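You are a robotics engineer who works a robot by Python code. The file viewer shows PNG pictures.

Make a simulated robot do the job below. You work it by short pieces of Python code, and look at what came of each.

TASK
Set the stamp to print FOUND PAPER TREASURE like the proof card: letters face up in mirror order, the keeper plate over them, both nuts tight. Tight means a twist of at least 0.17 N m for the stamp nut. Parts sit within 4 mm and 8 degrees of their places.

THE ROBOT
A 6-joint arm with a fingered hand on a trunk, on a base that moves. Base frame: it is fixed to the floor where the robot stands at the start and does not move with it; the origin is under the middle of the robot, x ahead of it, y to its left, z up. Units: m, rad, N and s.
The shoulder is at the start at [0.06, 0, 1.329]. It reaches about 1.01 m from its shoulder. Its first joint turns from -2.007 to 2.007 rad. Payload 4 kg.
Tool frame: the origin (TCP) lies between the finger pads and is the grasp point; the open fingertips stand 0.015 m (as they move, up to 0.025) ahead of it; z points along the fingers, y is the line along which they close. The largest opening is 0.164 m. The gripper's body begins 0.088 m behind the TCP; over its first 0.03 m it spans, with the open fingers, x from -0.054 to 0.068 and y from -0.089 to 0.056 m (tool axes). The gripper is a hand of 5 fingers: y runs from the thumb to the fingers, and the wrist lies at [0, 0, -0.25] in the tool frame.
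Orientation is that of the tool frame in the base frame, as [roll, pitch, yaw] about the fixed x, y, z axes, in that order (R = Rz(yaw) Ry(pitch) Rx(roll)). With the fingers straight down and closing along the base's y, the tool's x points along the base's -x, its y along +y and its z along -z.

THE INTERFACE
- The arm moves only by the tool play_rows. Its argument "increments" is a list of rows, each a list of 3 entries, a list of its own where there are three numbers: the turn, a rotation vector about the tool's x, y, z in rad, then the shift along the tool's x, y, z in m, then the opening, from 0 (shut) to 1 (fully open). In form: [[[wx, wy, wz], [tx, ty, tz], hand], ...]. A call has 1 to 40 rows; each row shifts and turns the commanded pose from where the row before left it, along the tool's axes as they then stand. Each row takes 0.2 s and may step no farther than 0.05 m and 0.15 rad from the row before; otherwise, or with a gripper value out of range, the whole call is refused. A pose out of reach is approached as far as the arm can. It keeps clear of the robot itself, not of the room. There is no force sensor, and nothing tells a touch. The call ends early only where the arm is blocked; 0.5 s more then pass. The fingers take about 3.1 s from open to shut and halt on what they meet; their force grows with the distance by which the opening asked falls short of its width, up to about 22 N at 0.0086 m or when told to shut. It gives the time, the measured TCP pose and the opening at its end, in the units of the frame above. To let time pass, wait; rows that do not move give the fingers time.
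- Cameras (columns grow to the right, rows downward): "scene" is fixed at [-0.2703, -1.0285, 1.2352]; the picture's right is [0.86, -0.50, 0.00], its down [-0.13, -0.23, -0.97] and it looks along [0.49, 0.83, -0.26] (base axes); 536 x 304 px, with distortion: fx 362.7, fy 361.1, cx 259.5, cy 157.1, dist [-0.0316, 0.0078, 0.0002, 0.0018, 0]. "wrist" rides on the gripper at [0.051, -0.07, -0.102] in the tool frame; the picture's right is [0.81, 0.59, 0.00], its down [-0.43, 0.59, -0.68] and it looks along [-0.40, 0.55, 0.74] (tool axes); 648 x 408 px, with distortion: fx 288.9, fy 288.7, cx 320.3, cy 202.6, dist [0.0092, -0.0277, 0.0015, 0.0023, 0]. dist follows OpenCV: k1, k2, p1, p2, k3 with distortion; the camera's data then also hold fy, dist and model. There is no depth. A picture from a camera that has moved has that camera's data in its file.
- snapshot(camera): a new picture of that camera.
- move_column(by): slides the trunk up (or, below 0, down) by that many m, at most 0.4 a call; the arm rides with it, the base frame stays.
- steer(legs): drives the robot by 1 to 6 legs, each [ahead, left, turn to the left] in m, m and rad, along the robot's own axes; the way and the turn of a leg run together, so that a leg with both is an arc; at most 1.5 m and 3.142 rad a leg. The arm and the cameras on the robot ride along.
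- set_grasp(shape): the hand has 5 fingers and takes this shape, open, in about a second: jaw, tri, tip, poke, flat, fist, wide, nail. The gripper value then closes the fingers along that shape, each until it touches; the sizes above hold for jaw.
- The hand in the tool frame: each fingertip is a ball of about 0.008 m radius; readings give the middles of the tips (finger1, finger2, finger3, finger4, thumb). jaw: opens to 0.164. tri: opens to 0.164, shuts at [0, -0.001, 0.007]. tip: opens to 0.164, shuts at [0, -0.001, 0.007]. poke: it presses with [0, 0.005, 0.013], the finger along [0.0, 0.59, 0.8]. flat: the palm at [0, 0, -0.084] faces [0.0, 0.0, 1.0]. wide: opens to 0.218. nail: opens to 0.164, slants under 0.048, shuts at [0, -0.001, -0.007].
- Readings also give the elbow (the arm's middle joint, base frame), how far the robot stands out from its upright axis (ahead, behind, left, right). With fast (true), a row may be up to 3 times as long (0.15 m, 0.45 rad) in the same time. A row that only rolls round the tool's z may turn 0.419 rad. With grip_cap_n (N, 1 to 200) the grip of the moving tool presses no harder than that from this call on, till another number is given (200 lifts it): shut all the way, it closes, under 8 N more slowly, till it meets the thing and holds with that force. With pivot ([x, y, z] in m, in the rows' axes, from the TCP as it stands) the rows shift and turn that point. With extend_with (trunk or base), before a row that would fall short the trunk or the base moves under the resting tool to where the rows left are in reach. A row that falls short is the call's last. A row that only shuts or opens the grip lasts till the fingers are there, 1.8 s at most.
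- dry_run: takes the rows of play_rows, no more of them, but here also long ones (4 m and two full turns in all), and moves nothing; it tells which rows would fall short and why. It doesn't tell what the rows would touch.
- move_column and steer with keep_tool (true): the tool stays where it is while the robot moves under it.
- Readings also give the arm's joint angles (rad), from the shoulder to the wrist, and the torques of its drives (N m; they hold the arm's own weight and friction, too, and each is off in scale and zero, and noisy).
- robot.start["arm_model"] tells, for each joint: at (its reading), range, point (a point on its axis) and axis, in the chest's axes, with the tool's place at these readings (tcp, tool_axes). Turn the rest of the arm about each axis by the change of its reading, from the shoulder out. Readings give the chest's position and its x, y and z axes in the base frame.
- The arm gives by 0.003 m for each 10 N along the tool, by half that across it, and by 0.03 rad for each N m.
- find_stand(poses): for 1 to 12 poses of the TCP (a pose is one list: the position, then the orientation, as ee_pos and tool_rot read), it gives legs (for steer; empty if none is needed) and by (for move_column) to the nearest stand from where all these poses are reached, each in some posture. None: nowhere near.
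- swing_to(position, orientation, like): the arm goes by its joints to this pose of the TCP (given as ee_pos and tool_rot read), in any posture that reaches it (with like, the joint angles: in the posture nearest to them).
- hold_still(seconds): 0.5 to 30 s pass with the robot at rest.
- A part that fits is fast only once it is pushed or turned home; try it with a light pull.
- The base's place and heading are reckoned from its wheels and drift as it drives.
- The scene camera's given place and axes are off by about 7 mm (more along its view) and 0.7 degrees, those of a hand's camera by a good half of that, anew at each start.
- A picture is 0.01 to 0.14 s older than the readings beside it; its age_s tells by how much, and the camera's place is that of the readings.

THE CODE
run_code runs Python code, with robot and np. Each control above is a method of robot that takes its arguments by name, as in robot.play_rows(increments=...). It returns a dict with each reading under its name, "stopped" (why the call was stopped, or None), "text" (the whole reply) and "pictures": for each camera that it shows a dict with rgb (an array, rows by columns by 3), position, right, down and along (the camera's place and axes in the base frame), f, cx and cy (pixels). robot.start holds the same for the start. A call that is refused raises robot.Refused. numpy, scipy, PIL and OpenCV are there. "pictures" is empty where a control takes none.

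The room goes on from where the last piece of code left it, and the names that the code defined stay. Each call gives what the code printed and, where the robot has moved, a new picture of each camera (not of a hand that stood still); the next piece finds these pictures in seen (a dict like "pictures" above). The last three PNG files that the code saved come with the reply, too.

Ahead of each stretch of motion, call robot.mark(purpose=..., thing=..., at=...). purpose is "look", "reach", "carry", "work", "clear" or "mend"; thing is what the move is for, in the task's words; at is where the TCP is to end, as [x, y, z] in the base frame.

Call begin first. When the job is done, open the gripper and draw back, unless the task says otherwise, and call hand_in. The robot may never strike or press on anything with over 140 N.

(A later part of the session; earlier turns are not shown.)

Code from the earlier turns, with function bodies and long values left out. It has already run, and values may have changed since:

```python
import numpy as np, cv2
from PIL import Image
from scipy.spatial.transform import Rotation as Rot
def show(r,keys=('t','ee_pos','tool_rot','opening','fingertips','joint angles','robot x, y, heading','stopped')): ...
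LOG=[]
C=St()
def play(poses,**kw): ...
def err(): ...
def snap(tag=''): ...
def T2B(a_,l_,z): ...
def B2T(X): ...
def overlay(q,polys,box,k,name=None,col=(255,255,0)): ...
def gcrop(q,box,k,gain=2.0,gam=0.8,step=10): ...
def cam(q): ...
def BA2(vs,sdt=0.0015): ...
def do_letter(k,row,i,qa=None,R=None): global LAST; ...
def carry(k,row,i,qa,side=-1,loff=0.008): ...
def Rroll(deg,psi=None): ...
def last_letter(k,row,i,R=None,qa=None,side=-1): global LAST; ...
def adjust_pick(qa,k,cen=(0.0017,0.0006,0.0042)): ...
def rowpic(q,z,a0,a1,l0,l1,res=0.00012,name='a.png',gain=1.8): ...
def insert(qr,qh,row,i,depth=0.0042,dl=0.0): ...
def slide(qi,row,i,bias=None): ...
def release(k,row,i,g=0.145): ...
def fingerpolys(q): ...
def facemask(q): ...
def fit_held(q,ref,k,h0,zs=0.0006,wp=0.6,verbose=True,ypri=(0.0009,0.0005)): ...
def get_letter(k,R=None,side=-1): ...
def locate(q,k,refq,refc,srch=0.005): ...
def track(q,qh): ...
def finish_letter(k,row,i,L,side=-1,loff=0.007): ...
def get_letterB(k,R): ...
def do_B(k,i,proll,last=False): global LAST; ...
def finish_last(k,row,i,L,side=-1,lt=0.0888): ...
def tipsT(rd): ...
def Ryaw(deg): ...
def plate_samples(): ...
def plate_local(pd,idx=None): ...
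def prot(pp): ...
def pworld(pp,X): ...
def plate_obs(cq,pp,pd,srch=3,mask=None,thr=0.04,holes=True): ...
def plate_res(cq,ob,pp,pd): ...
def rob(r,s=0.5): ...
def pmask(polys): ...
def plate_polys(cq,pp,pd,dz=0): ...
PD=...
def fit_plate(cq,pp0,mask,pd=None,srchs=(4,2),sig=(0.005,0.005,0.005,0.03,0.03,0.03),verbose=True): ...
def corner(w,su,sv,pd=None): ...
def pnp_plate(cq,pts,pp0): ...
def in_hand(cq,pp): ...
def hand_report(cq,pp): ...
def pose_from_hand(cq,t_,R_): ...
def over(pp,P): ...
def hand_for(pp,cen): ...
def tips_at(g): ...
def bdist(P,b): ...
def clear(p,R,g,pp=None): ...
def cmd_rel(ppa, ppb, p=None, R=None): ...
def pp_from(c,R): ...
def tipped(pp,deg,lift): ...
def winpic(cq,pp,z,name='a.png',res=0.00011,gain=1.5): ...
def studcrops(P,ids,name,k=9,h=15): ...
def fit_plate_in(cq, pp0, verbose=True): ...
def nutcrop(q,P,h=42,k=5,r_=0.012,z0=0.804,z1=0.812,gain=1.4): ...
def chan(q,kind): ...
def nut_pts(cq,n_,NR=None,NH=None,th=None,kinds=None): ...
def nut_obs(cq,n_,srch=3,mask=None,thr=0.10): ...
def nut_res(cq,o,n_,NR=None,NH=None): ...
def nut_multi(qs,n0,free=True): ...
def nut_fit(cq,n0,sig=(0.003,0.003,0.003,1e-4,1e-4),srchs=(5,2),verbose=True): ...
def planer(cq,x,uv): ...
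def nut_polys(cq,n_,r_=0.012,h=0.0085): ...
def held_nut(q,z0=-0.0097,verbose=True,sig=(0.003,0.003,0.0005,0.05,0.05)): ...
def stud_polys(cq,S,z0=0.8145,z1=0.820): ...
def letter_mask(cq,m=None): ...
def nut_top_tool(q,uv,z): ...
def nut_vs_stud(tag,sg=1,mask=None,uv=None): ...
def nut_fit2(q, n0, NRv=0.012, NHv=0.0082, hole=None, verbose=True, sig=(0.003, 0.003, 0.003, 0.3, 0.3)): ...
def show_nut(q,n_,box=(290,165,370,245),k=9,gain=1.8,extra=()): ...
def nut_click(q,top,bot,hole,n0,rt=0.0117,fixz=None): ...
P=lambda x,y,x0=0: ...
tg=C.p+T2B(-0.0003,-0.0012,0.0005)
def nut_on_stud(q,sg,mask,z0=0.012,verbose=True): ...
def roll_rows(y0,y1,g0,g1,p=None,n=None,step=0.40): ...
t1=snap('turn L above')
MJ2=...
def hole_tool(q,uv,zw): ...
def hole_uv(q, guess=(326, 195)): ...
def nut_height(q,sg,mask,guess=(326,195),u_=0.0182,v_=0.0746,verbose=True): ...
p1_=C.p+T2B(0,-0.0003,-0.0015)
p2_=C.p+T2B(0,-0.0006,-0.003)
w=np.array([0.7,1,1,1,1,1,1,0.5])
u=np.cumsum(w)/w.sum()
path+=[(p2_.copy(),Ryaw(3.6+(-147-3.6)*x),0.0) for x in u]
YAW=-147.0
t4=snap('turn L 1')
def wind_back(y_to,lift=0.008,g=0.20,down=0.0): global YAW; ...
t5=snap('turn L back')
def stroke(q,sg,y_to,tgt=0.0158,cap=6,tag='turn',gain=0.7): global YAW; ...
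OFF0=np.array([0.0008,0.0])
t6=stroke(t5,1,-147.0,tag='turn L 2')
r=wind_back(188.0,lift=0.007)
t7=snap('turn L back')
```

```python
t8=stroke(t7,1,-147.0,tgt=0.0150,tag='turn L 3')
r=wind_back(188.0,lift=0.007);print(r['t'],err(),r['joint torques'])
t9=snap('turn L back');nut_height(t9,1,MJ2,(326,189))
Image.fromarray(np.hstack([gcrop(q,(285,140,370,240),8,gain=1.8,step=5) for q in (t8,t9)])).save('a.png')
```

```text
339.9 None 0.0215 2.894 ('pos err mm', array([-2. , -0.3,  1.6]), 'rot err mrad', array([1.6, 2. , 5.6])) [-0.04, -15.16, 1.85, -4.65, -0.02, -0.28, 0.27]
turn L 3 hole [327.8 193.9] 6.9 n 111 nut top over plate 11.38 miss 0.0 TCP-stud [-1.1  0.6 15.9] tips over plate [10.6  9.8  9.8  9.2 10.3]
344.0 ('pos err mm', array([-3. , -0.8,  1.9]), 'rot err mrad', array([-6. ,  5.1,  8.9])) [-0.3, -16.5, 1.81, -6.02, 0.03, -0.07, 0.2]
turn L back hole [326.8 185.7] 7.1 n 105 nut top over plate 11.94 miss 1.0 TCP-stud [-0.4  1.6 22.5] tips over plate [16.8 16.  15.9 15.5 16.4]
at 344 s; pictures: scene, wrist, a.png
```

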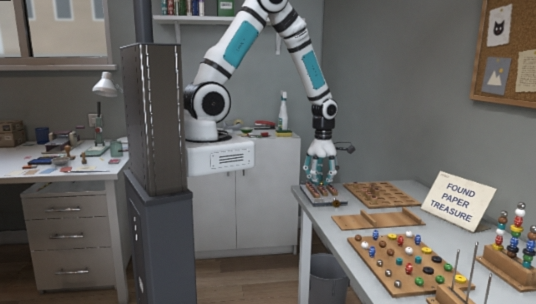

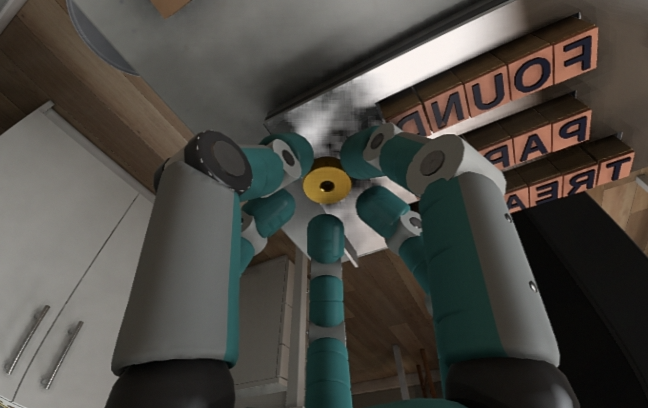

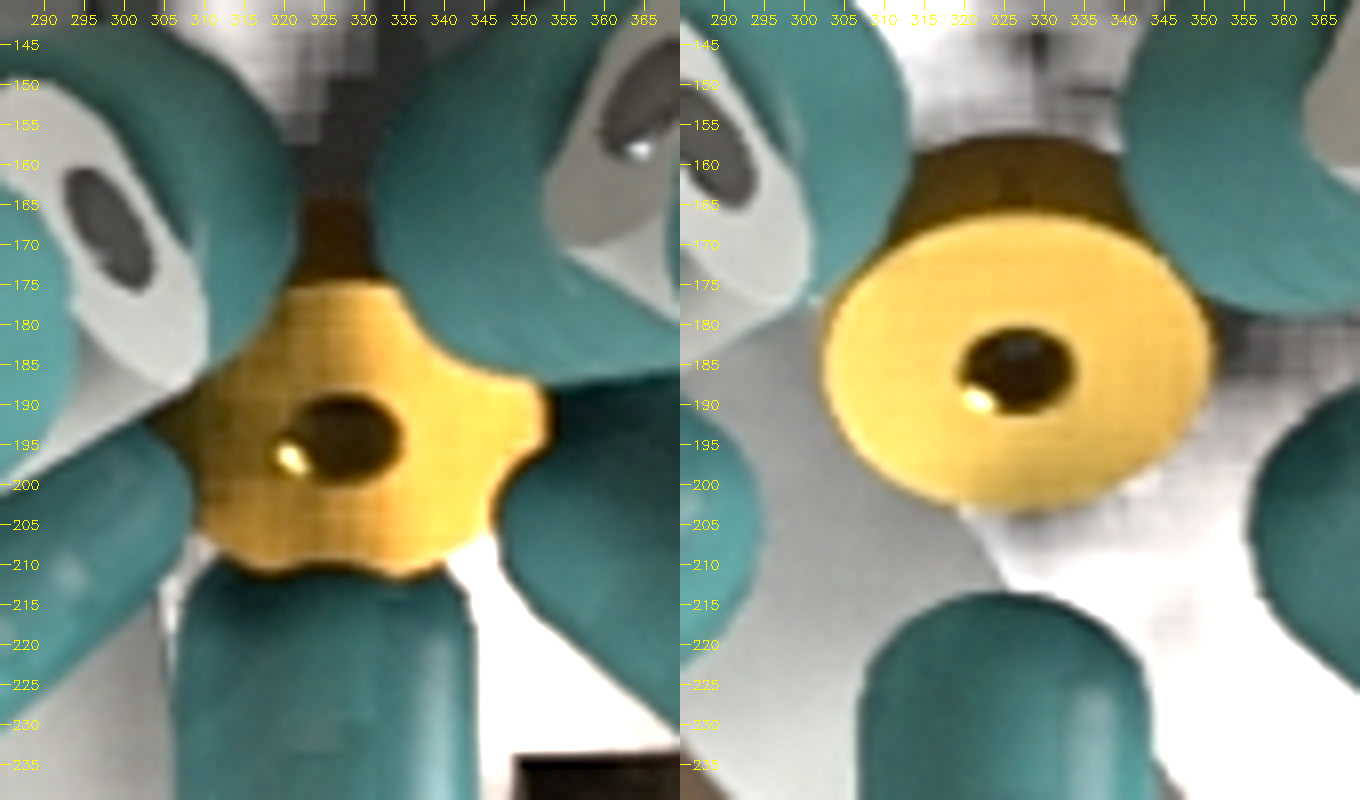

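```python
ims=[]
for q in (t1,t5,t7,t9):
    c=cam(q);pp=q['ppa'];zo=pp[2]-0.8145
    print(q['tag'],'plate',pp[:3].round(4),np.degrees(pp[5]).round(2),'tp',B2T(c['tp']).round(4))
    ims.append(np.vstack([gcrop(q,(255,85,345,140),4,gain=2.5,step=20),gcrop(q,(282,165,372,210),4,gain=1.5,step=20)]))
Image.fromarray(np.hstack(ims)).save('a.png')
def holecrop(q,k=16,h=11):
    uv,_=hole_uv(q,(326,190) if q['cmd'][2]>0.1 else (326,195));M=np.array([[1/k,0,uv[0]-h],[0,1/k,uv[1]-h]]);im=cv2.warpAffine(q['rgb'],M,(2*h*k,2*h*k),flags=cv2.INTER_CUBIC|cv2.WARP_INVERSE_MAP)
    return (255*np.clip(im/140.,0,1)**0.7).astype(np.uint8)
Image.fromarray(np.hstack([holecrop(q) for q in (t1,t5,t7,t9)])).save('b.png')
```

```text
turn L above plate [0.4959 0.0597 0.8151] 0.11 tp [0.5147 0.1332 0.8381]
turn L back plate [0.4959 0.0595 0.8157] 0.23 tp [0.5154 0.1347 0.8378]
turn L back plate [0.4962 0.0607 0.8149] 0.24 tp [0.5152 0.1346 0.838 ]
turn L back plate [0.4962 0.0587 0.8156] -0.41 tp [0.5145 0.1348 0.8379]
at 344 s; pictures: a.png, b.png
```

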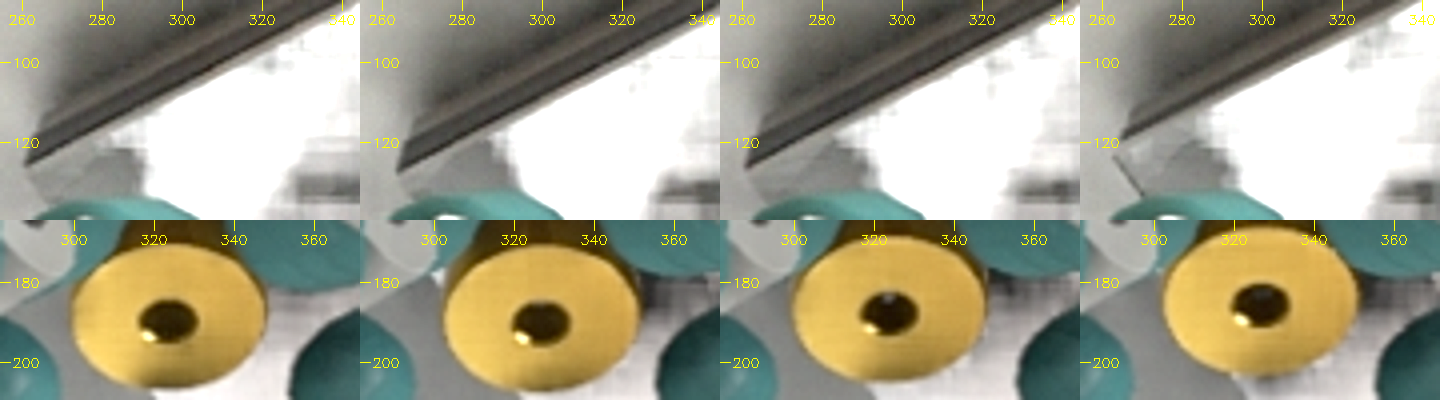

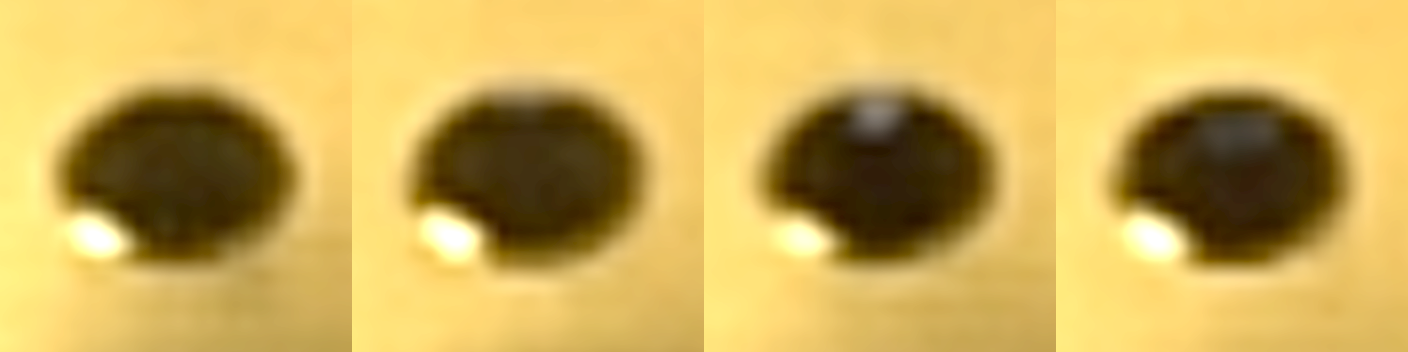

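```python
t9['nh']=(t9['nh'][0],t9['nh'][1]+np.array([0.0011,-0.001,0]))
t10=stroke(t9,1,-147.0,tgt=0.0152,tag='turn L 4')
Image.fromarray(np.hstack([holecrop(q) for q in (t4,t6,t8,t10)])).save('b.png')
Image.fromarray(gcrop(t10,(270,90,400,240),7,gain=1.8,step=10)).save('a.png')
print(t10['ppa'].round(4),C.last['fingertips'])
```

```text
348.7 None 0.0201 2.875 ('pos err mm', array([-3.8,  2.7,  2.9]), 'rot err mrad', array([ 3.4,  3.4, 18.6])) [5.61, -14.36, 1.69, -5.75, -0.97, -0.65, 0.66]
turn L 4 hole [330.6 189.6] 3.7 n 115 nut top over plate 11.24 miss 1.7 TCP-stud [-3.4  3.6 16.1] tips over plate [10.7 10.6 11.2 11.8  8.4]
Traceback (most recent call last):
  File "code169", line 3, in <module>
    Image.fromarray(np.hstack([holecrop(q) for q in (t4,t6,t8,t10)])).save('b.png')
                               ~~~~~~~~^^^
  File "code168", line 8, in holecrop
    uv,_=hole_uv(q,(326,190) if q['cmd'][2]>0.1 else (326,195));M=np.array([[1/k,0,uv[0]-h],[0,1/k,uv[1]-h]]);im=cv2.warpAffine(q['rgb'],M,(2*h*k,2*h*k),flags=cv2.INTER_CUBIC|cv2.WARP_INVERSE_MAP)
         ~~~~~~~^^^^^^^^^^^^^^^^^^^^^^^^^^^^^^^^^^^^^^^^^^^^^^^
  File "code163", line 10, in hole_uv
    so=least_squares(lambda x:np.hypot(P_[:,0]-x[0],(P_[:,1]-x[1])/asp)-x[2],[u0,v0,7.0],loss='soft_l1',f_scale=0.3);u0,v0=so.x[:2]
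  File "code163", line 10, in <lambda>
    so=least_squares(lambda x:np.hypot(P_[:,0]-x[0],(P_[:,1]-x[1])/asp)-x[2],[u0,v0,7.0],loss='soft_l1',f_scale=0.3);u0,v0=so.x[:2]
                                       ~~^^^^^
IndexError: too many indices for array: array is 1-dimensional, but 2 were indexed
at 349 s; pictures: scene, wrist
```

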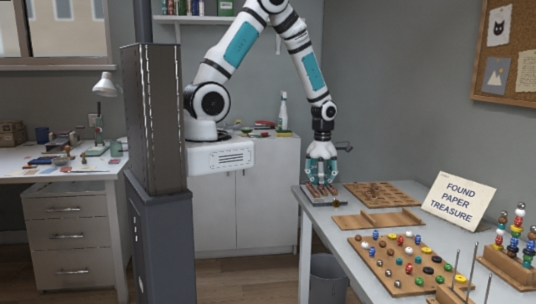

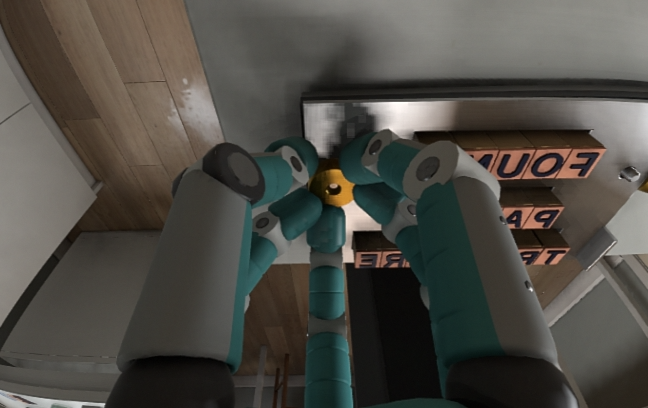

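```python
Image.fromarray(gcrop(t10,(230,80,470,280),6,gain=1.9,step=10)).save('a.png')
print(t10['ppa'].round(4),np.degrees(t10['ppa'][3:]).round(2));print(C.last['text'])
c=cam(t10)
for nm,t in zip(('f1','f2','f3','f4','th'),C.last['fingertips']):
    P=B2T(c['tp']+c['tR']@np.array(t));print(nm,P.round(4),'r',round(np.hypot(t[0],t[1])*1000,1),'ang',round(np.degrees(np.arctan2(t[1],t[0])),1))
print(B2T(c['tp']),B2T(C.p))
s=robot.snapshot(camera='scene')['pictures']['scene']
Image.fromarray(gcrop(s,(290,150,370,215),16,gain=1.3,gam=0.9)).save('c.png')
```

```text
[ 0.4962  0.0599  0.8151  0.0019 -0.001  -0.016 ] [ 0.11 -0.06 -0.91]
t: 348.7
ee_pos: [0.5262, -0.0609, 0.832]
tool_rot: [3.139, 0.004, -1.355]
opening: 0.0201
shape: jaw
fingertips: [[0.0215, -0.0067, 0.0054], [0.0181, 0.0092, 0.0055], [-0.0081, 0.0119, 0.0049], [-0.0124, 0.0005, 0.0043], [0.0003, -0.0209, 0.0077]]
joint angles: [0.04, 0.483, 0.0, 2.182, 0.012, 0.48, 2.875]
joint torques: [5.61, -14.36, 1.69, -5.75, -0.97, -0.65, 0.66]
elbow: [0.3087, -0.0529, 1.4244]
joints allow a turn about the tool's z of: [0.0, -5.934]
trunk travel left (down, up): [-0.657, 0.333]
robot x, y, heading: [0.045, -0.0501, -0.006]
stands out: [0.585, 0.344, 0.312, 0.312]
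chest position: [0.0491, -0.0446, 1.1286]
chest axes: [[1.0, 0.0007, -0.0009], [-0.0007, 1.0, -0.0019], [0.0009, 0.0019, 1.0]]
f1 [0.5298 0.1237 0.8259] r 22.5 ang -17.3
f2 [0.5147 0.1176 0.8259] r 20.3 ang 26.9
f3 [0.4978 0.1378 0.8266] r 14.4 ang 124.2
f4 [0.5048 0.1477 0.8272] r 12.4 ang 177.7
th [0.5297 0.1492 0.8236] r 20.9 ang -89.2
[0.5122 0.1377 0.8314] [0.516  0.1369 0.8291]
at 349 s; pictures: a.png, c.png
```

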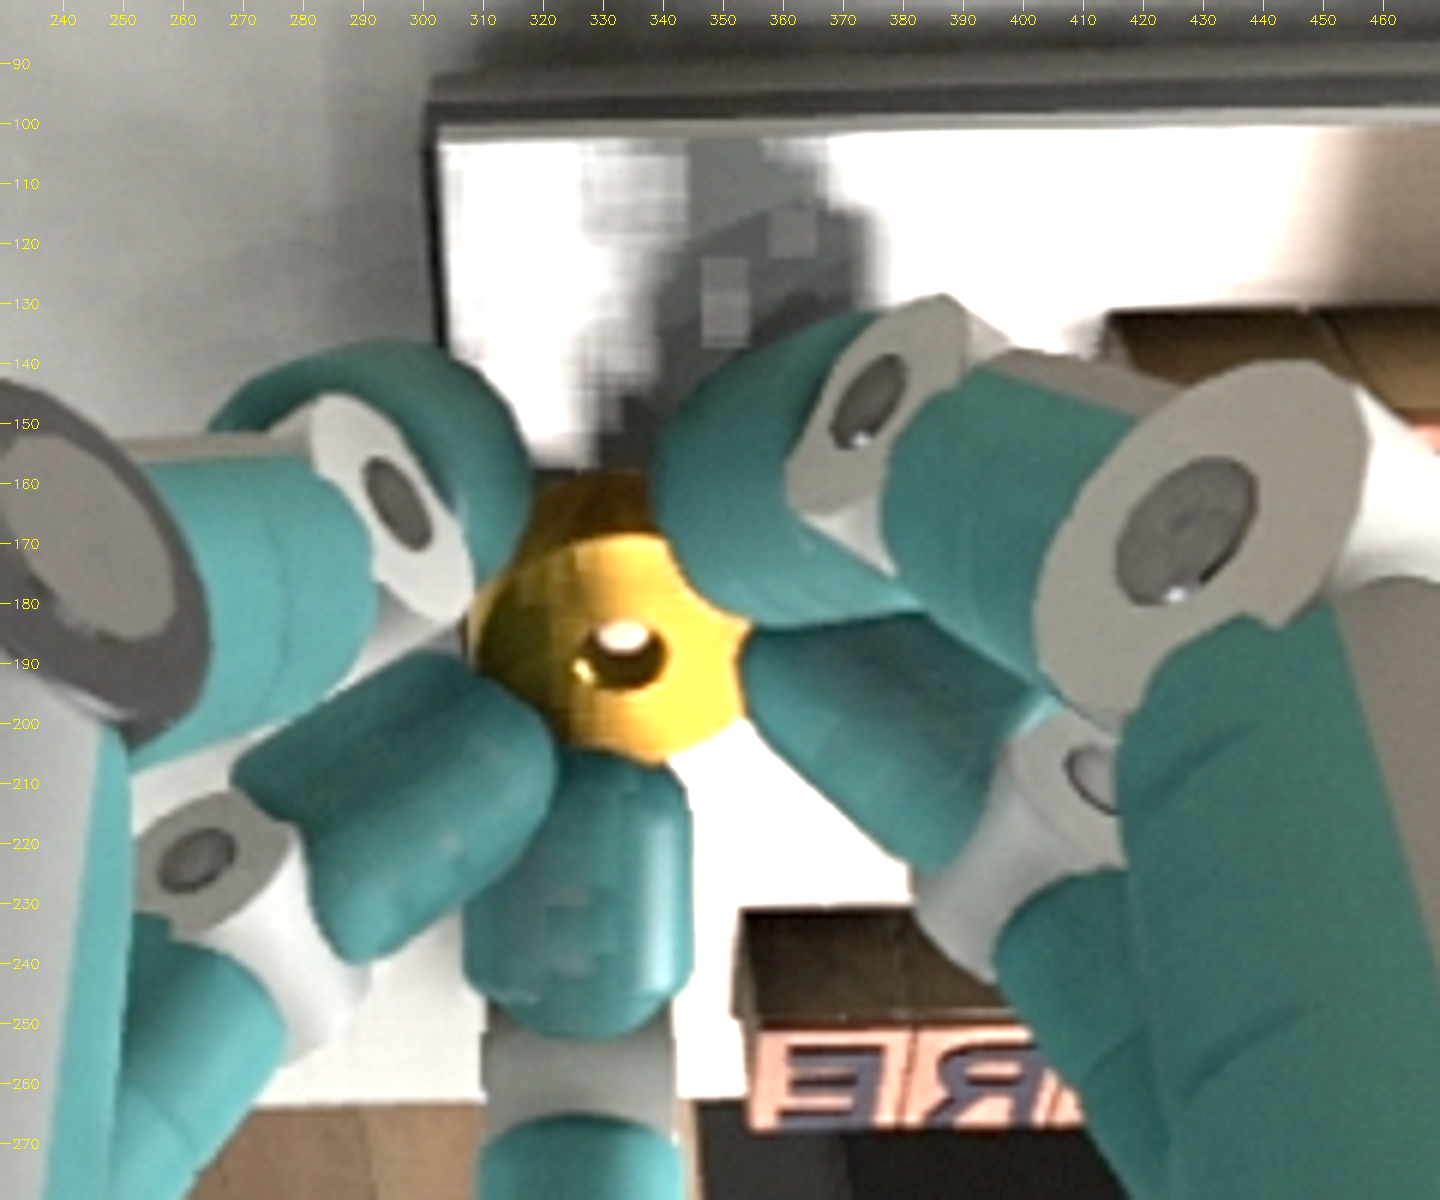

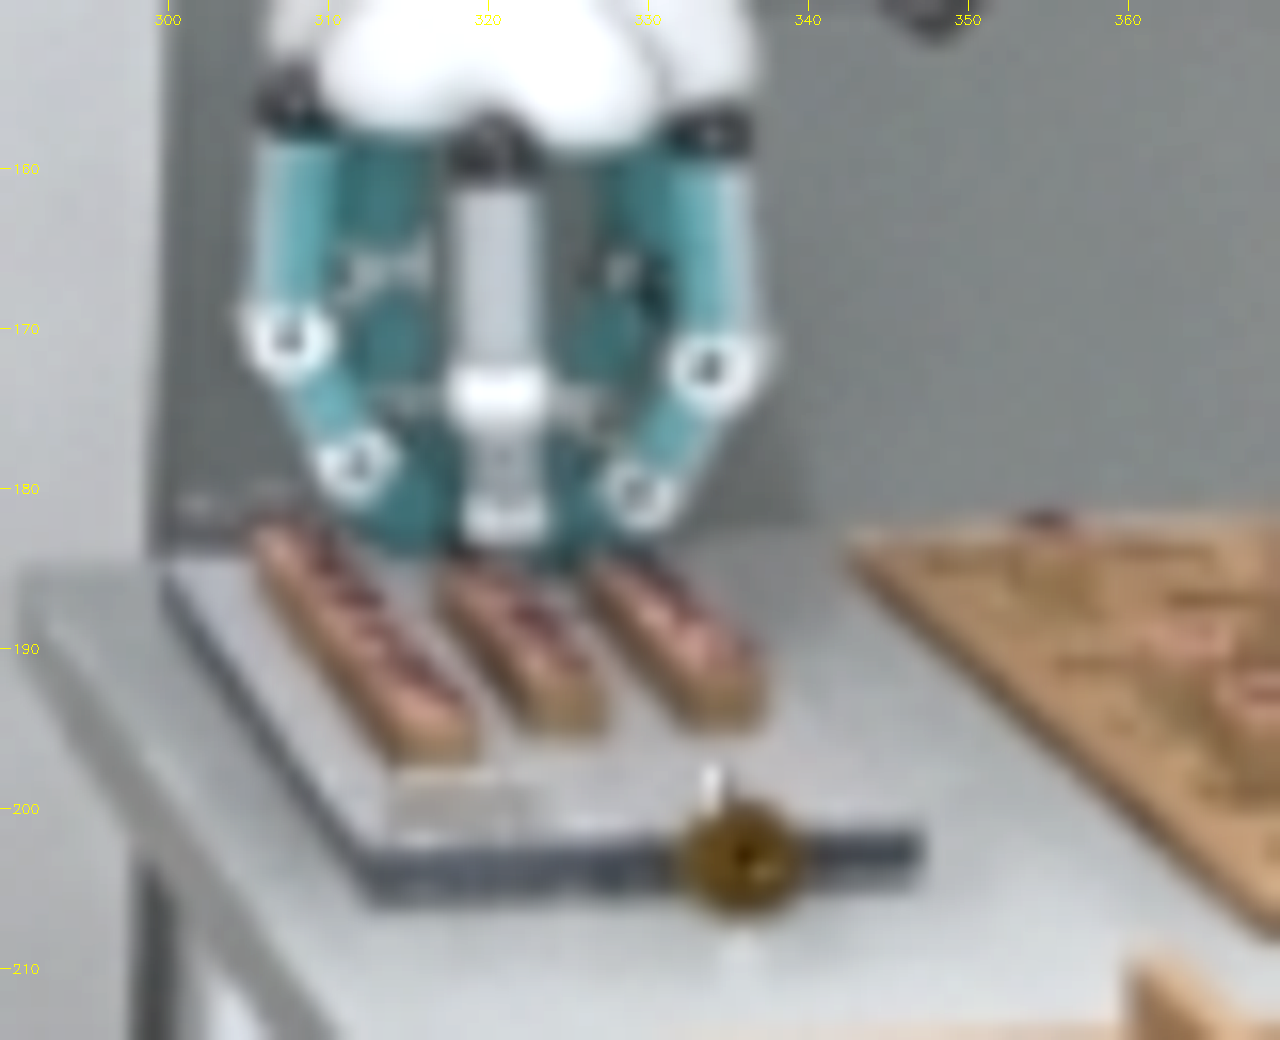

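```python
r=wind_back(-82.0,lift=0.007);print(r['t'],err(),r['joint torques'],r['fingertips'])
t11=snap('turn L check');c=cam(t11)
def hole_uv2(q,guess):
    # centre of the top face from its whole outline is steadier once the stud shows in the hole
    return hole_uv(q,guess)
Image.fromarray(gcrop(t11,(270,120,390,240),8,gain=1.6,step=10)).save('a.png')
h,nn=nut_on_stud(t11,1,MJ2,z0=0.009)
overlay(t11,plate_polys(c,t11['ppa'],PD)+nut_polys(c,nn),(0,0,648,408),2,'b.png',col=(255,0,0));
```

```text
351.0 ('pos err mm', array([-2.7, -0.2,  2.4]), 'rot err mrad', array([-3.3,  1.8,  6.1])) [0.05, -15.59, 1.8, -5.77, 0.06, -0.05, 0.2] [[0.0231, -0.0079, 0.0059], [0.014, 0.0197, 0.0064], [-0.0153, 0.0205, 0.0064], [-0.0227, -0.0071, 0.0064], [-0.0004, -0.0249, 0.0071]]
plate [0.4972 0.0584 0.8146] tilt deg [ 0. -0.] yaw -0.0 n 2 med 0.02
nut [0.5144 0.1327 0.8234] tilt [0. 0.] top in tool [-0.3  2.7 14.2] n 48 med 0.11
stud [0.5147 0.1325 0.8146] nut top over plate 8.77 TCP-stud mm [-0.4  3.  23. ]
at 351 s; pictures: scene, wrist, a.png, b.png
```

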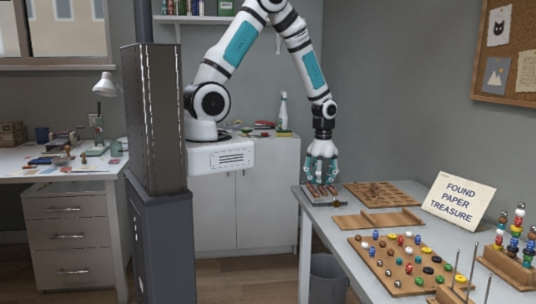

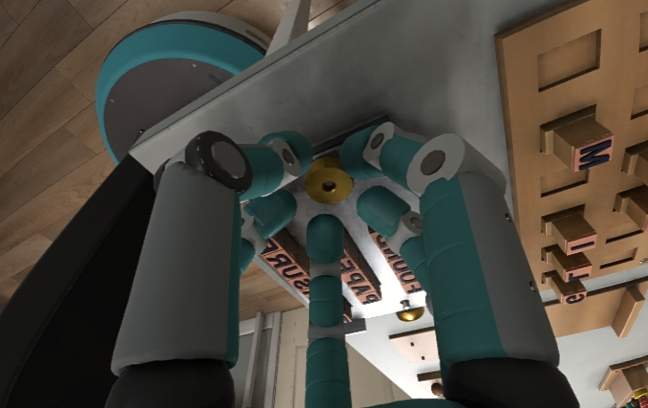

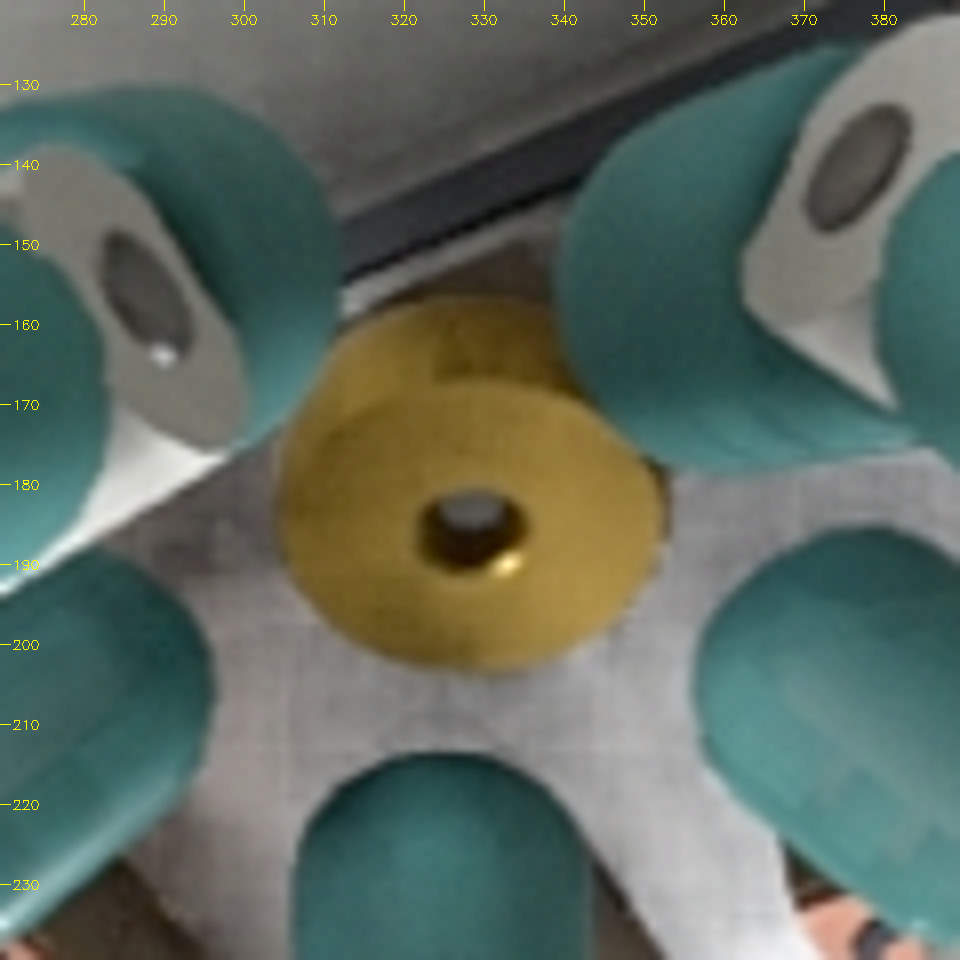

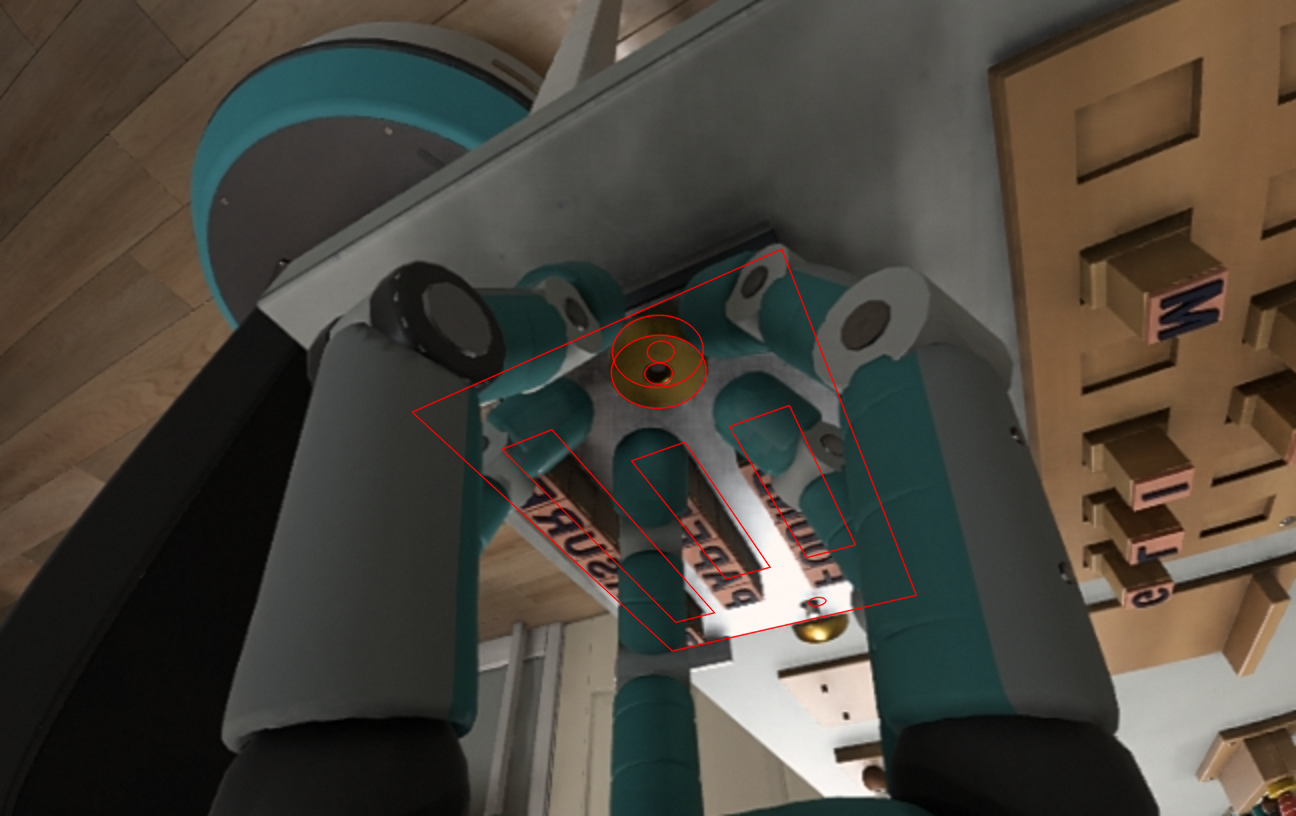

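```python
q=[x for x in LOG if x['tag']=='t11'][-1]
print(B2T(C.p),YAW,C.g,OFF0,q.get('nh'))
print(C.last['joint torques'],C.last['joint angles'])
tg=C.p+T2B(0.0004,-0.0025,-0.0068)
robot.mark(purpose='work',thing='stamp nut',at=[float(x) for x in tg])
play([(C.p+T2B(0.0004,-0.0025,-0.003),C.R,0.195),(tg,C.R,0.185)])
r=play([(tg,C.R,0.0)]+[(tg,C.R,0.0)]*3,grip_cap_n=6)
print(r['t'],r['opening'],r['joint angles'][6],err(),r['joint torques'])
r=play([(tg,Ryaw(YAW-4),0.0),(tg,Ryaw(YAW-9),0.0),(tg,Ryaw(YAW-12),0.0)]);YAW-=12
print(r['t'],r['opening'],r['joint angles'][6],err(),r['joint torques'])
q=snap('t12');nut_height(q,1,MJ2,(325,195))
print(q['rd'])
```

```text
Traceback (most recent call last):
  File "code173", line 2, in <module>
    q=[x for x in LOG if x['tag']=='t11'][-1]
      ~~~~~~~~~~~~~~~~~~~~~~~~~~~~~~~~~~~^^^^
IndexError: list index out of range
at 351 s; pictures: none, as the robot has not moved
```

```python
print([x['tag'] for x in LOG[-12:]])
print(B2T(C.p),YAW,C.g,OFF0)
print(C.last['joint torques'],C.last['joint angles'])
q=snap('t11b');nut_height(q,1,MJ2,(325,195))
from PIL import Image
Image.fromarray(q['rgb']).resize((1296,816),Image.BICUBIC).save('v.png')
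```

```text
['nut2 open', 'turn L above', 'turn L closed', 'turn L half', 'turn L 1', 'turn L back', 'turn L 2', 'turn L back', 'turn L 3', 'turn L back', 'turn L 4', 'turn L check']
[0.516  0.1369 0.8361] -82.0 0.2 [0.0008 0.    ]
[0.05, -15.59, 1.8, -5.77, 0.06, -0.05, 0.2] [0.042, 0.468, 0.0, 2.183, -0.005, 0.49, 1.766]
t11b hole [325.7 194.3] 7.3 n 2 nut top over plate 15.58 miss 2.5 TCP-stud [-1.1  2.5 23. ] tips over plate [17.1 16.6 16.6 16.6 15.9]
at 351 s; pictures: v.png
```

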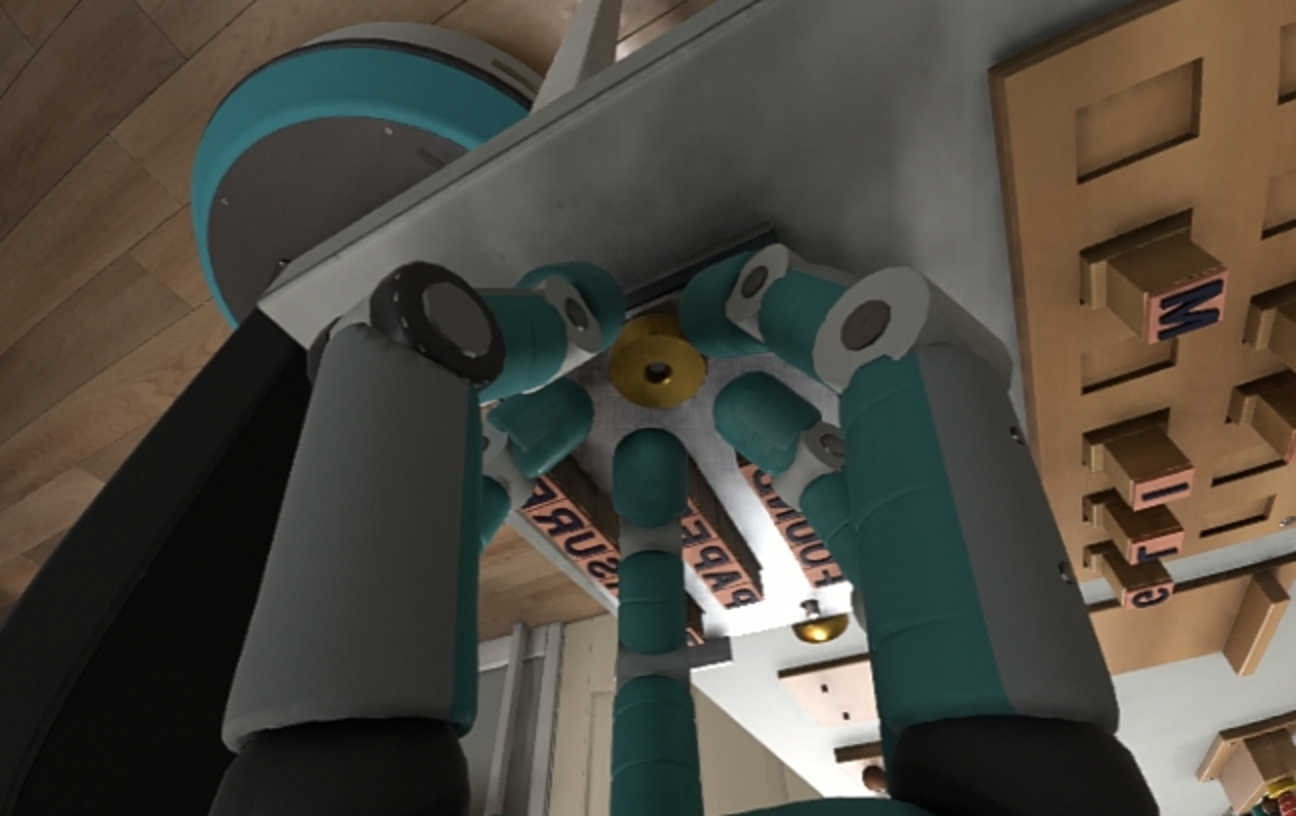

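```python
tg=C.p+T2B(0.0005,-0.0025,-0.0068)
robot.mark(purpose='work',thing='stamp nut',at=[float(x) for x in tg])
play([(C.p+T2B(0.0005,-0.0025,-0.003),C.R,0.195),(tg,C.R,0.185)])
r=play([(tg,C.R,0.0)]+[(tg,C.R,0.0)]*2,grip_cap_n=6)
print(r['t'],r['opening'],r['joint angles'][6],err(),r['joint torques'])
r=play([(tg,Ryaw(YAW-4),0.0),(tg,Ryaw(YAW-9),0.0),(tg,Ryaw(YAW-12),0.0)]);YAW-=12
print(r['t'],r['opening'],r['joint angles'][6],err(),r['joint torques'])
q=snap('t12')
print(q['rd'])
```

```text
353.2 0.021 1.766 ('pos err mm', array([-2.3, -1. ,  0.9]), 'rot err mrad', array([-2.1,  2.6,  5.1])) [0.45, -15.09, 1.71, -3.93, 0.08, 0.05, 0.13]
354.1 0.0206 1.963 ('pos err mm', array([-2.3, -1.2,  1.1]), 'rot err mrad', array([-2.4,  5.6, 13.6])) [1.61, -14.72, 1.8, -5.35, -0.23, -0.14, 0.14]
{'ee_pos': [0.5272, -0.0673, 0.8304], 'tool_rot': [3.137, 0.004, -0.435], 'opening': 0.0206, 'fingertips': [[0.0178, -0.0056, 0.0064], [0.01, 0.0125, 0.0065], [-0.0101, 0.0134, 0.0056], [-0.0157, -0.0047, 0.006], [-0.0004, -0.0185, 0.0071]], 'joint angles': [0.047, 0.485, 0.0, 2.18, -0.005, 0.482, 1.963]}
at 354 s; pictures: scene, wrist
```

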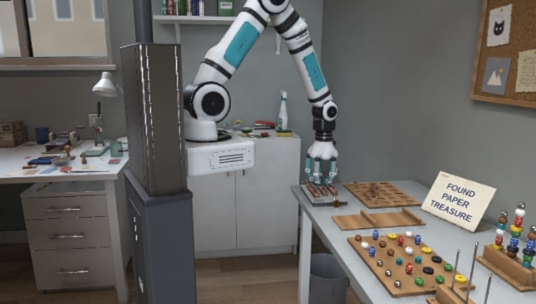

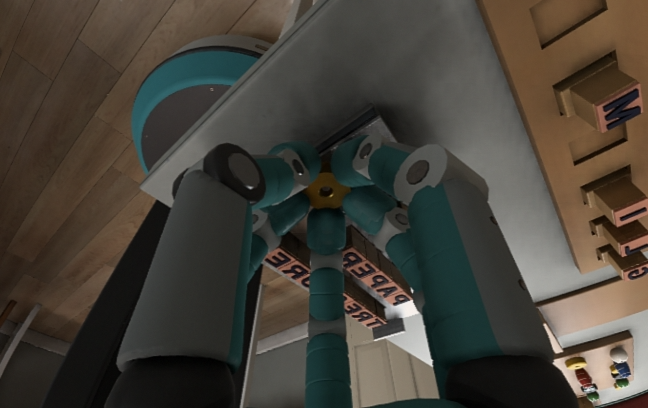

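```python
for q in LOG[-14:]:
    rd=q['rd'];R_=Rot.from_euler('xyz',rd['tool_rot']).as_matrix();e=Rot.from_matrix(R_@q['cmd'][1].T).as_rotvec()*1000
    ft=np.array(rd['fingertips'])
    ang=np.degrees(np.arctan2(ft[:,0],ft[:,1]));ang[4]=ang[4]%360
    print(f"{q['tag']:14s}",'rot err',e.round(1),'poserr',(B2T(np.array(rd['ee_pos'])-q['cmd'][0])*1000).round(1),'z',rd['ee_pos'][2],'ang',ang.round(1),'r',(np.hypot(ft[:,0],ft[:,1])*1000).round(1),'tz',(ft[:,2]*1000).round(1),rd['joint angles'][6])
for i in range(4):
    o=robot.snapshot(camera='scene');print([k for k in o.keys()] if i==0 else '',o.get('joint torques'))
```

```text
nut2 open      rot err [-5.8  4.4  2.3] poserr [-2.6 -2.1  0.5] z 0.8507 ang [ 107.8   36.4  -35.8 -107.6  179.8] r [90.5 89.  89.  91.1 88.4] tz [6.4 7.5 7.3 5.7 8.6] -0.539
turn L above   rot err [1.1 4.5 2.9] poserr [-2.9 -3.2 -0.1] z 0.8374 ang [ 109.5   39.   -35.8 -107.9  182. ] r [22.5 21.6 20.3 21.9 23. ] tz [3.3 3.3 3.9 4.4 4.7] -2.955
turn L closed  rot err [2.1 4.2 0.9] poserr [-2.2 -2.6  1.8] z 0.8333 ang [ 108.9   38.8  -34.6 -110.6  180.3] r [18.8 17.7 16.9 18.2 17.9] tz [4.1 4.5 4.2 4.5 4.4] -2.951
turn L half    rot err [-0.8  7.6 -1.1] poserr [-1.8 -3.4  1.1] z 0.8326 ang [ 106.4   36.8  -36.7 -110.6  179.7] r [17.7 17.9 17.1 18.2 19.3] tz [4.  3.4 4.4 4.5 4. ] -0.007
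turn L 1       rot err [-0.7  8.6 -0.4] poserr [-3.3 -3.1  2.6] z 0.8311 ang [ 108.7   36.8  -40.  -110.6  178.4] r [17.7 17.9 17.  18.2 17.7] tz [3.8 3.4 2.8 4.5 4.1] 2.899
turn L back    rot err [-7.4  3.4  5.9] poserr [-1.9 -1.8  1.8] z 0.8383 ang [ 107.2   35.5  -36.1 -107.2  181.1] r [24.4 24.1 23.4 24.  25.3] tz [6.7 7.4 7.1 6.4 5.5] -2.936
turn L 2       rot err [-3.5  1.9  3.6] poserr [-2.2 -2.4  0.8] z 0.8312 ang [ 110.6   37.5  -36.2 -104.1  179.1] r [17.6 17.8 19.3 18.  18.7] tz [5.3 5.1 5.2 4.6 4.7] 2.899
turn L back    rot err [-2.1  4.2  6.9] poserr [-1.4 -1.8  0.8] z 0.8382 ang [ 106.5   35.7  -35.7 -106.5  180.2] r [24.  23.5 23.1 24.3 23.8] tz [7.2 6.9 6.1 5.7 6.2] -2.946
turn L 3       rot err [1.6 2.  5.6] poserr [-1.7 -1.   1.6] z 0.831 ang [ 108.3   36.4  -34.8 -110.2  181.6] r [17.8 18.  17.9 16.8 18.1] tz [5.3 6.1 6.1 6.7 5.6] 2.894
turn L back    rot err [-6.   5.1  8.9] poserr [-2.4 -1.9  1.9] z 0.8383 ang [ 106.    37.   -34.7 -108.5  178.1] r [24.3 23.9 24.4 23.9 24.2] tz [5.7 6.5 6.6 7.  6.1] -2.944
turn L 4       rot err [ 3.4  3.4 18.6] poserr [-4.5  1.1  2.9] z 0.832 ang [107.3  63.1 -34.2 -87.7 179.2] r [22.5 20.3 14.4 12.4 20.9] tz [5.4 5.5 4.9 4.3 7.7] 2.875
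turn L check   rot err [-3.3  1.8  6.1] poserr [-2.4 -1.2  2.4] z 0.8385 ang [ 108.9   35.4  -36.7 -107.4  180.9] r [24.4 24.2 25.6 23.8 24.9] tz [5.9 6.4 6.4 6.4 7.1] 1.766
t11b           rot err [-3.3  1.8  6.1] poserr [-2.4 -1.2  2.4] z 0.8385 ang [ 108.9   35.4  -36.7 -107.4  180.9] r [24.4 24.2 25.6 23.8 24.9] tz [5.9 6.4 6.4 6.4 7.1] 1.766
t12            rot err [-2.4  5.6 13.6] poserr [-1.7 -2.   1.1] z 0.8304 ang [ 107.5   38.7  -37.  -106.7  181.2] r [18.7 16.  16.8 16.4 18.5] tz [6.4 6.5 5.6 6.  7.1] 1.963
['stopped', 'text', 'taken', 'pictures'] None
 None
 None
 None
at 354 s; pictures: none, as the robot has not moved
```

```python
def rdout(r):
    R_=Rot.from_euler('xyz',r['tool_rot']).as_matrix();e=Rot.from_matrix(R_@C.R.T).as_rotvec()*1000
    ft=np.array(r['fingertips']);ang=np.degrees(np.arctan2(ft[:,0],ft[:,1]));ang[4]%=360
    print(r['t'],r['stopped'],'rot',e.round(1),'pos',(B2T(np.array(r['ee_pos'])-C.p)*1000).round(1),'z',r['ee_pos'][2],'\n   ang',ang.round(1),'r',(np.hypot(ft[:,0],ft[:,1])*1000).round(1),'tz',(ft[:,2]*1000).round(1),'\n   tq',r['joint torques'],'q7',r['joint angles'][6])
robot.mark(purpose='work',thing='stamp nut',at=[float(x) for x in C.p])
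r=play([(C.p,C.R,0.0),(C.p,Ryaw(YAW-5),0.0),(C.p,Ryaw(YAW-13),0.0),(C.p,Ryaw(YAW-18),0.0)],grip_cap_n=13);YAW-=18
rdout(r)
q=snap('t13')
```

```text
355.2 None rot [-5.4 -0.4  4.7] pos [-1.1 -1.3  3. ] z 0.8323 
   ang [ 111.2   32.1  -36.2 -105.   179. ] r [16.6 15.2 15.7 15.8 17.5] tz [6.3 6.7 6.3 6.2 5.9] 
   tq [1.68, -14.31, 1.82, -4.87, -0.33, -0.44, 0.16] q7 2.288
at 355 s; pictures: scene, wrist
```

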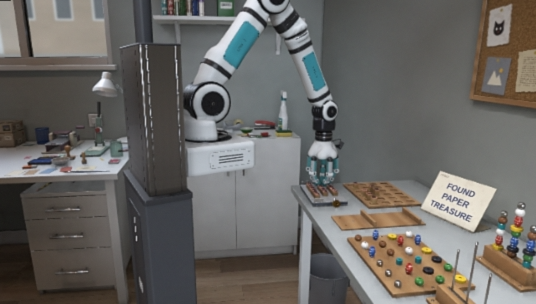

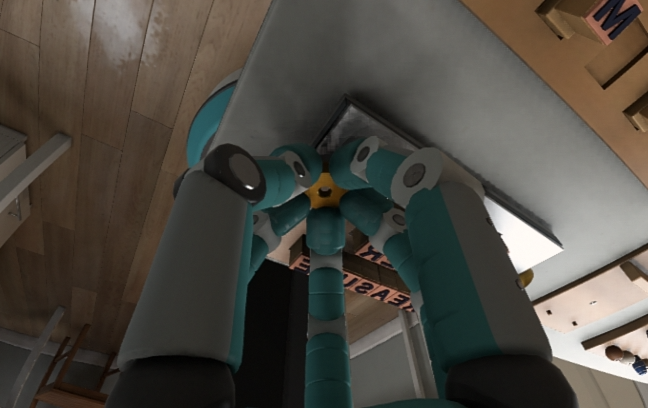

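```python
r=play(roll_rows(YAW,-146,0,0,p=C.p,n=3),grip_cap_n=9);YAW=-146
rdout(r)
q=snap('t14')
```

```text
356.2 None rot [-0.2  5.7  7.1] pos [-0.8 -1.   2.9] z 0.8322 
   ang [ 107.    29.3  -36.5 -105.   180. ] r [16.4 15.7 17.8 15.8 17.5] tz [5.7 5.4 5.8 6.2 6.8] 
   tq [1.51, -13.83, 1.83, -4.88, -0.46, -0.21, 0.22] q7 2.871
at 356 s; pictures: scene, wrist
```

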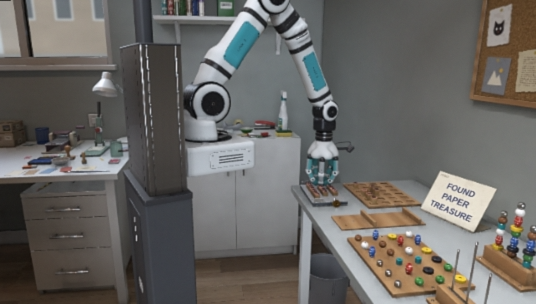

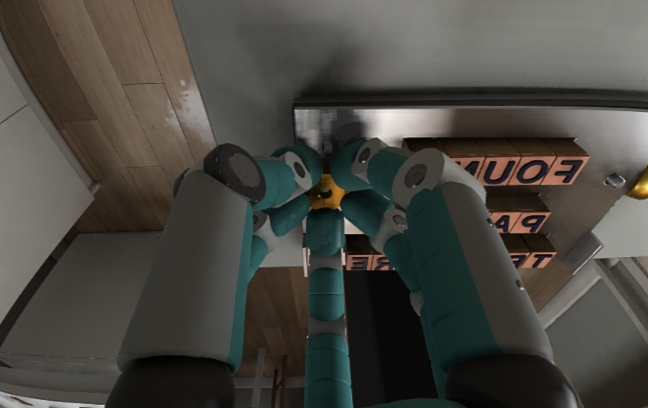

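```python
robot.mark(purpose='work',thing='stamp nut',at=[float(x) for x in C.p+[0,0,0.007]])
r=wind_back(187,lift=0.007)
rdout(r)
q=snap('turn L back');nut_height(q,1,MJ2,(325,195))
ims=[]
for x in [y for y in LOG if y['tag'] in('turn L above','turn L back','t11b')]:
    ims.append(np.array(Image.fromarray(x['rgb'][150:215,292:362]).resize((70*6,65*6),Image.BICUBIC)))
print(len(ims))
ims=ims[-6:]
while len(ims)<6: ims.append(ims[0]*0)
Image.fromarray(np.vstack([np.hstack(ims[:3]),np.hstack(ims[3:])])).save('v.png')
```

```text
360.4 None rot [-7.2  0.2  7.4] pos [-2.7 -3.4  1.5] z 0.8378 
   ang [ 107.6   34.8  -38.  -109.1  180.5] r [23.8 24.7 23.4 24.8 24.5] tz [6.2 6.  6.  5.7 5.7] 
   tq [-0.16, -15.4, 1.88, -5.72, 0.1, -0.05, 0.18] q7 -2.923
Traceback (most recent call last):
  File "code179", line 5, in <module>
    q=snap('turn L back');nut_height(q,1,MJ2,(325,195))
                          ~~~~~~~~~~^^^^^^^^^^^^^^^^^^^
  File "code163", line 15, in nut_height
    h=pworld(ppa,np.array([[u_,sg*v_,0]]))[0];uv,rad=hole_uv(q,guess);o,d=ray(c,*uv)
                                                     ~~~~~~~^^^^^^^^^
  File "code163", line 10, in hole_uv
    so=least_squares(lambda x:np.hypot(P_[:,0]-x[0],(P_[:,1]-x[1])/asp)-x[2],[u0,v0,7.0],loss='soft_l1',f_scale=0.3);u0,v0=so.x[:2]
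  File "code163", line 10, in <lambda>
    so=least_squares(lambda x:np.hypot(P_[:,0]-x[0],(P_[:,1]-x[1])/asp)-x[2],[u0,v0,7.0],loss='soft_l1',f_scale=0.3);u0,v0=so.x[:2]
                                       ~~^^^^^
IndexError: too many indices for array: array is 1-dimensional, but 2 were indexed
at 360 s; pictures: scene, wrist
```

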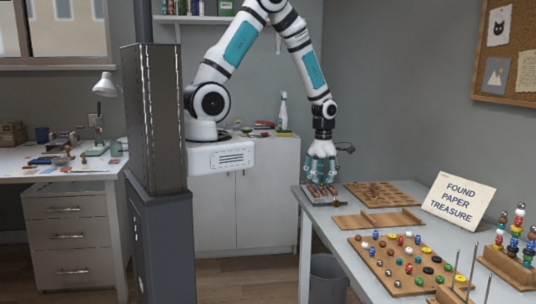

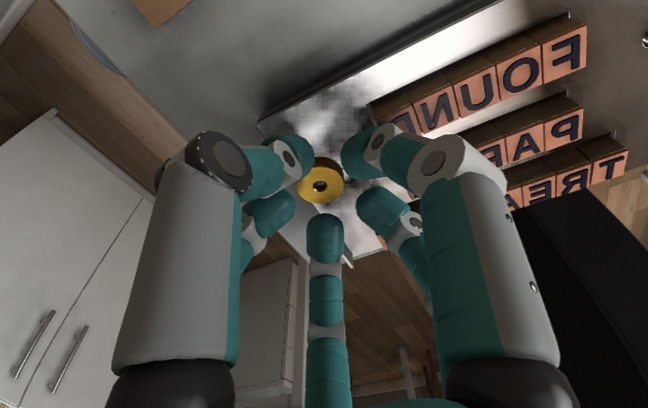

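```python
def crops(qs,box=(285,145,355,215),k=6,cols=3):
    ims=[np.array(Image.fromarray(x['rgb'][box[1]:box[3],box[0]:box[2]]).resize(((box[2]-box[0])*k,(box[3]-box[1])*k),Image.BICUBIC)) for x in qs]
    while len(ims)%cols: ims.append(ims[0]*0)
    Image.fromarray(np.vstack([np.hstack(ims[i:i+cols]) for i in range(0,len(ims),cols)])).save('v.png')
qs=[y for y in LOG if y['tag'] in('turn L above','turn L back','t11b')][-6:]
print([(x['tag'],x.get('nh')) for x in qs])
crops(qs)
```

```text
[('turn L above', (np.float64(0.012683851768491738), array([ 0.0008, -0.0012,  0.0229]))), ('turn L back', (np.float64(0.012032826903297877), array([0.0016, 0.0005, 0.0219]))), ('turn L back', (np.float64(0.011194163493410847), array([ 0.001 , -0.0008,  0.023 ]))), ('turn L back', (np.float64(0.011943273456483383), array([0.0007, 0.0006, 0.0225]))), ('t11b', (np.float64(0.015580071757535396), array([-0.0011,  0.0025,  0.023 ]))), ('turn L back', None)]
at 360 s; pictures: v.png
```

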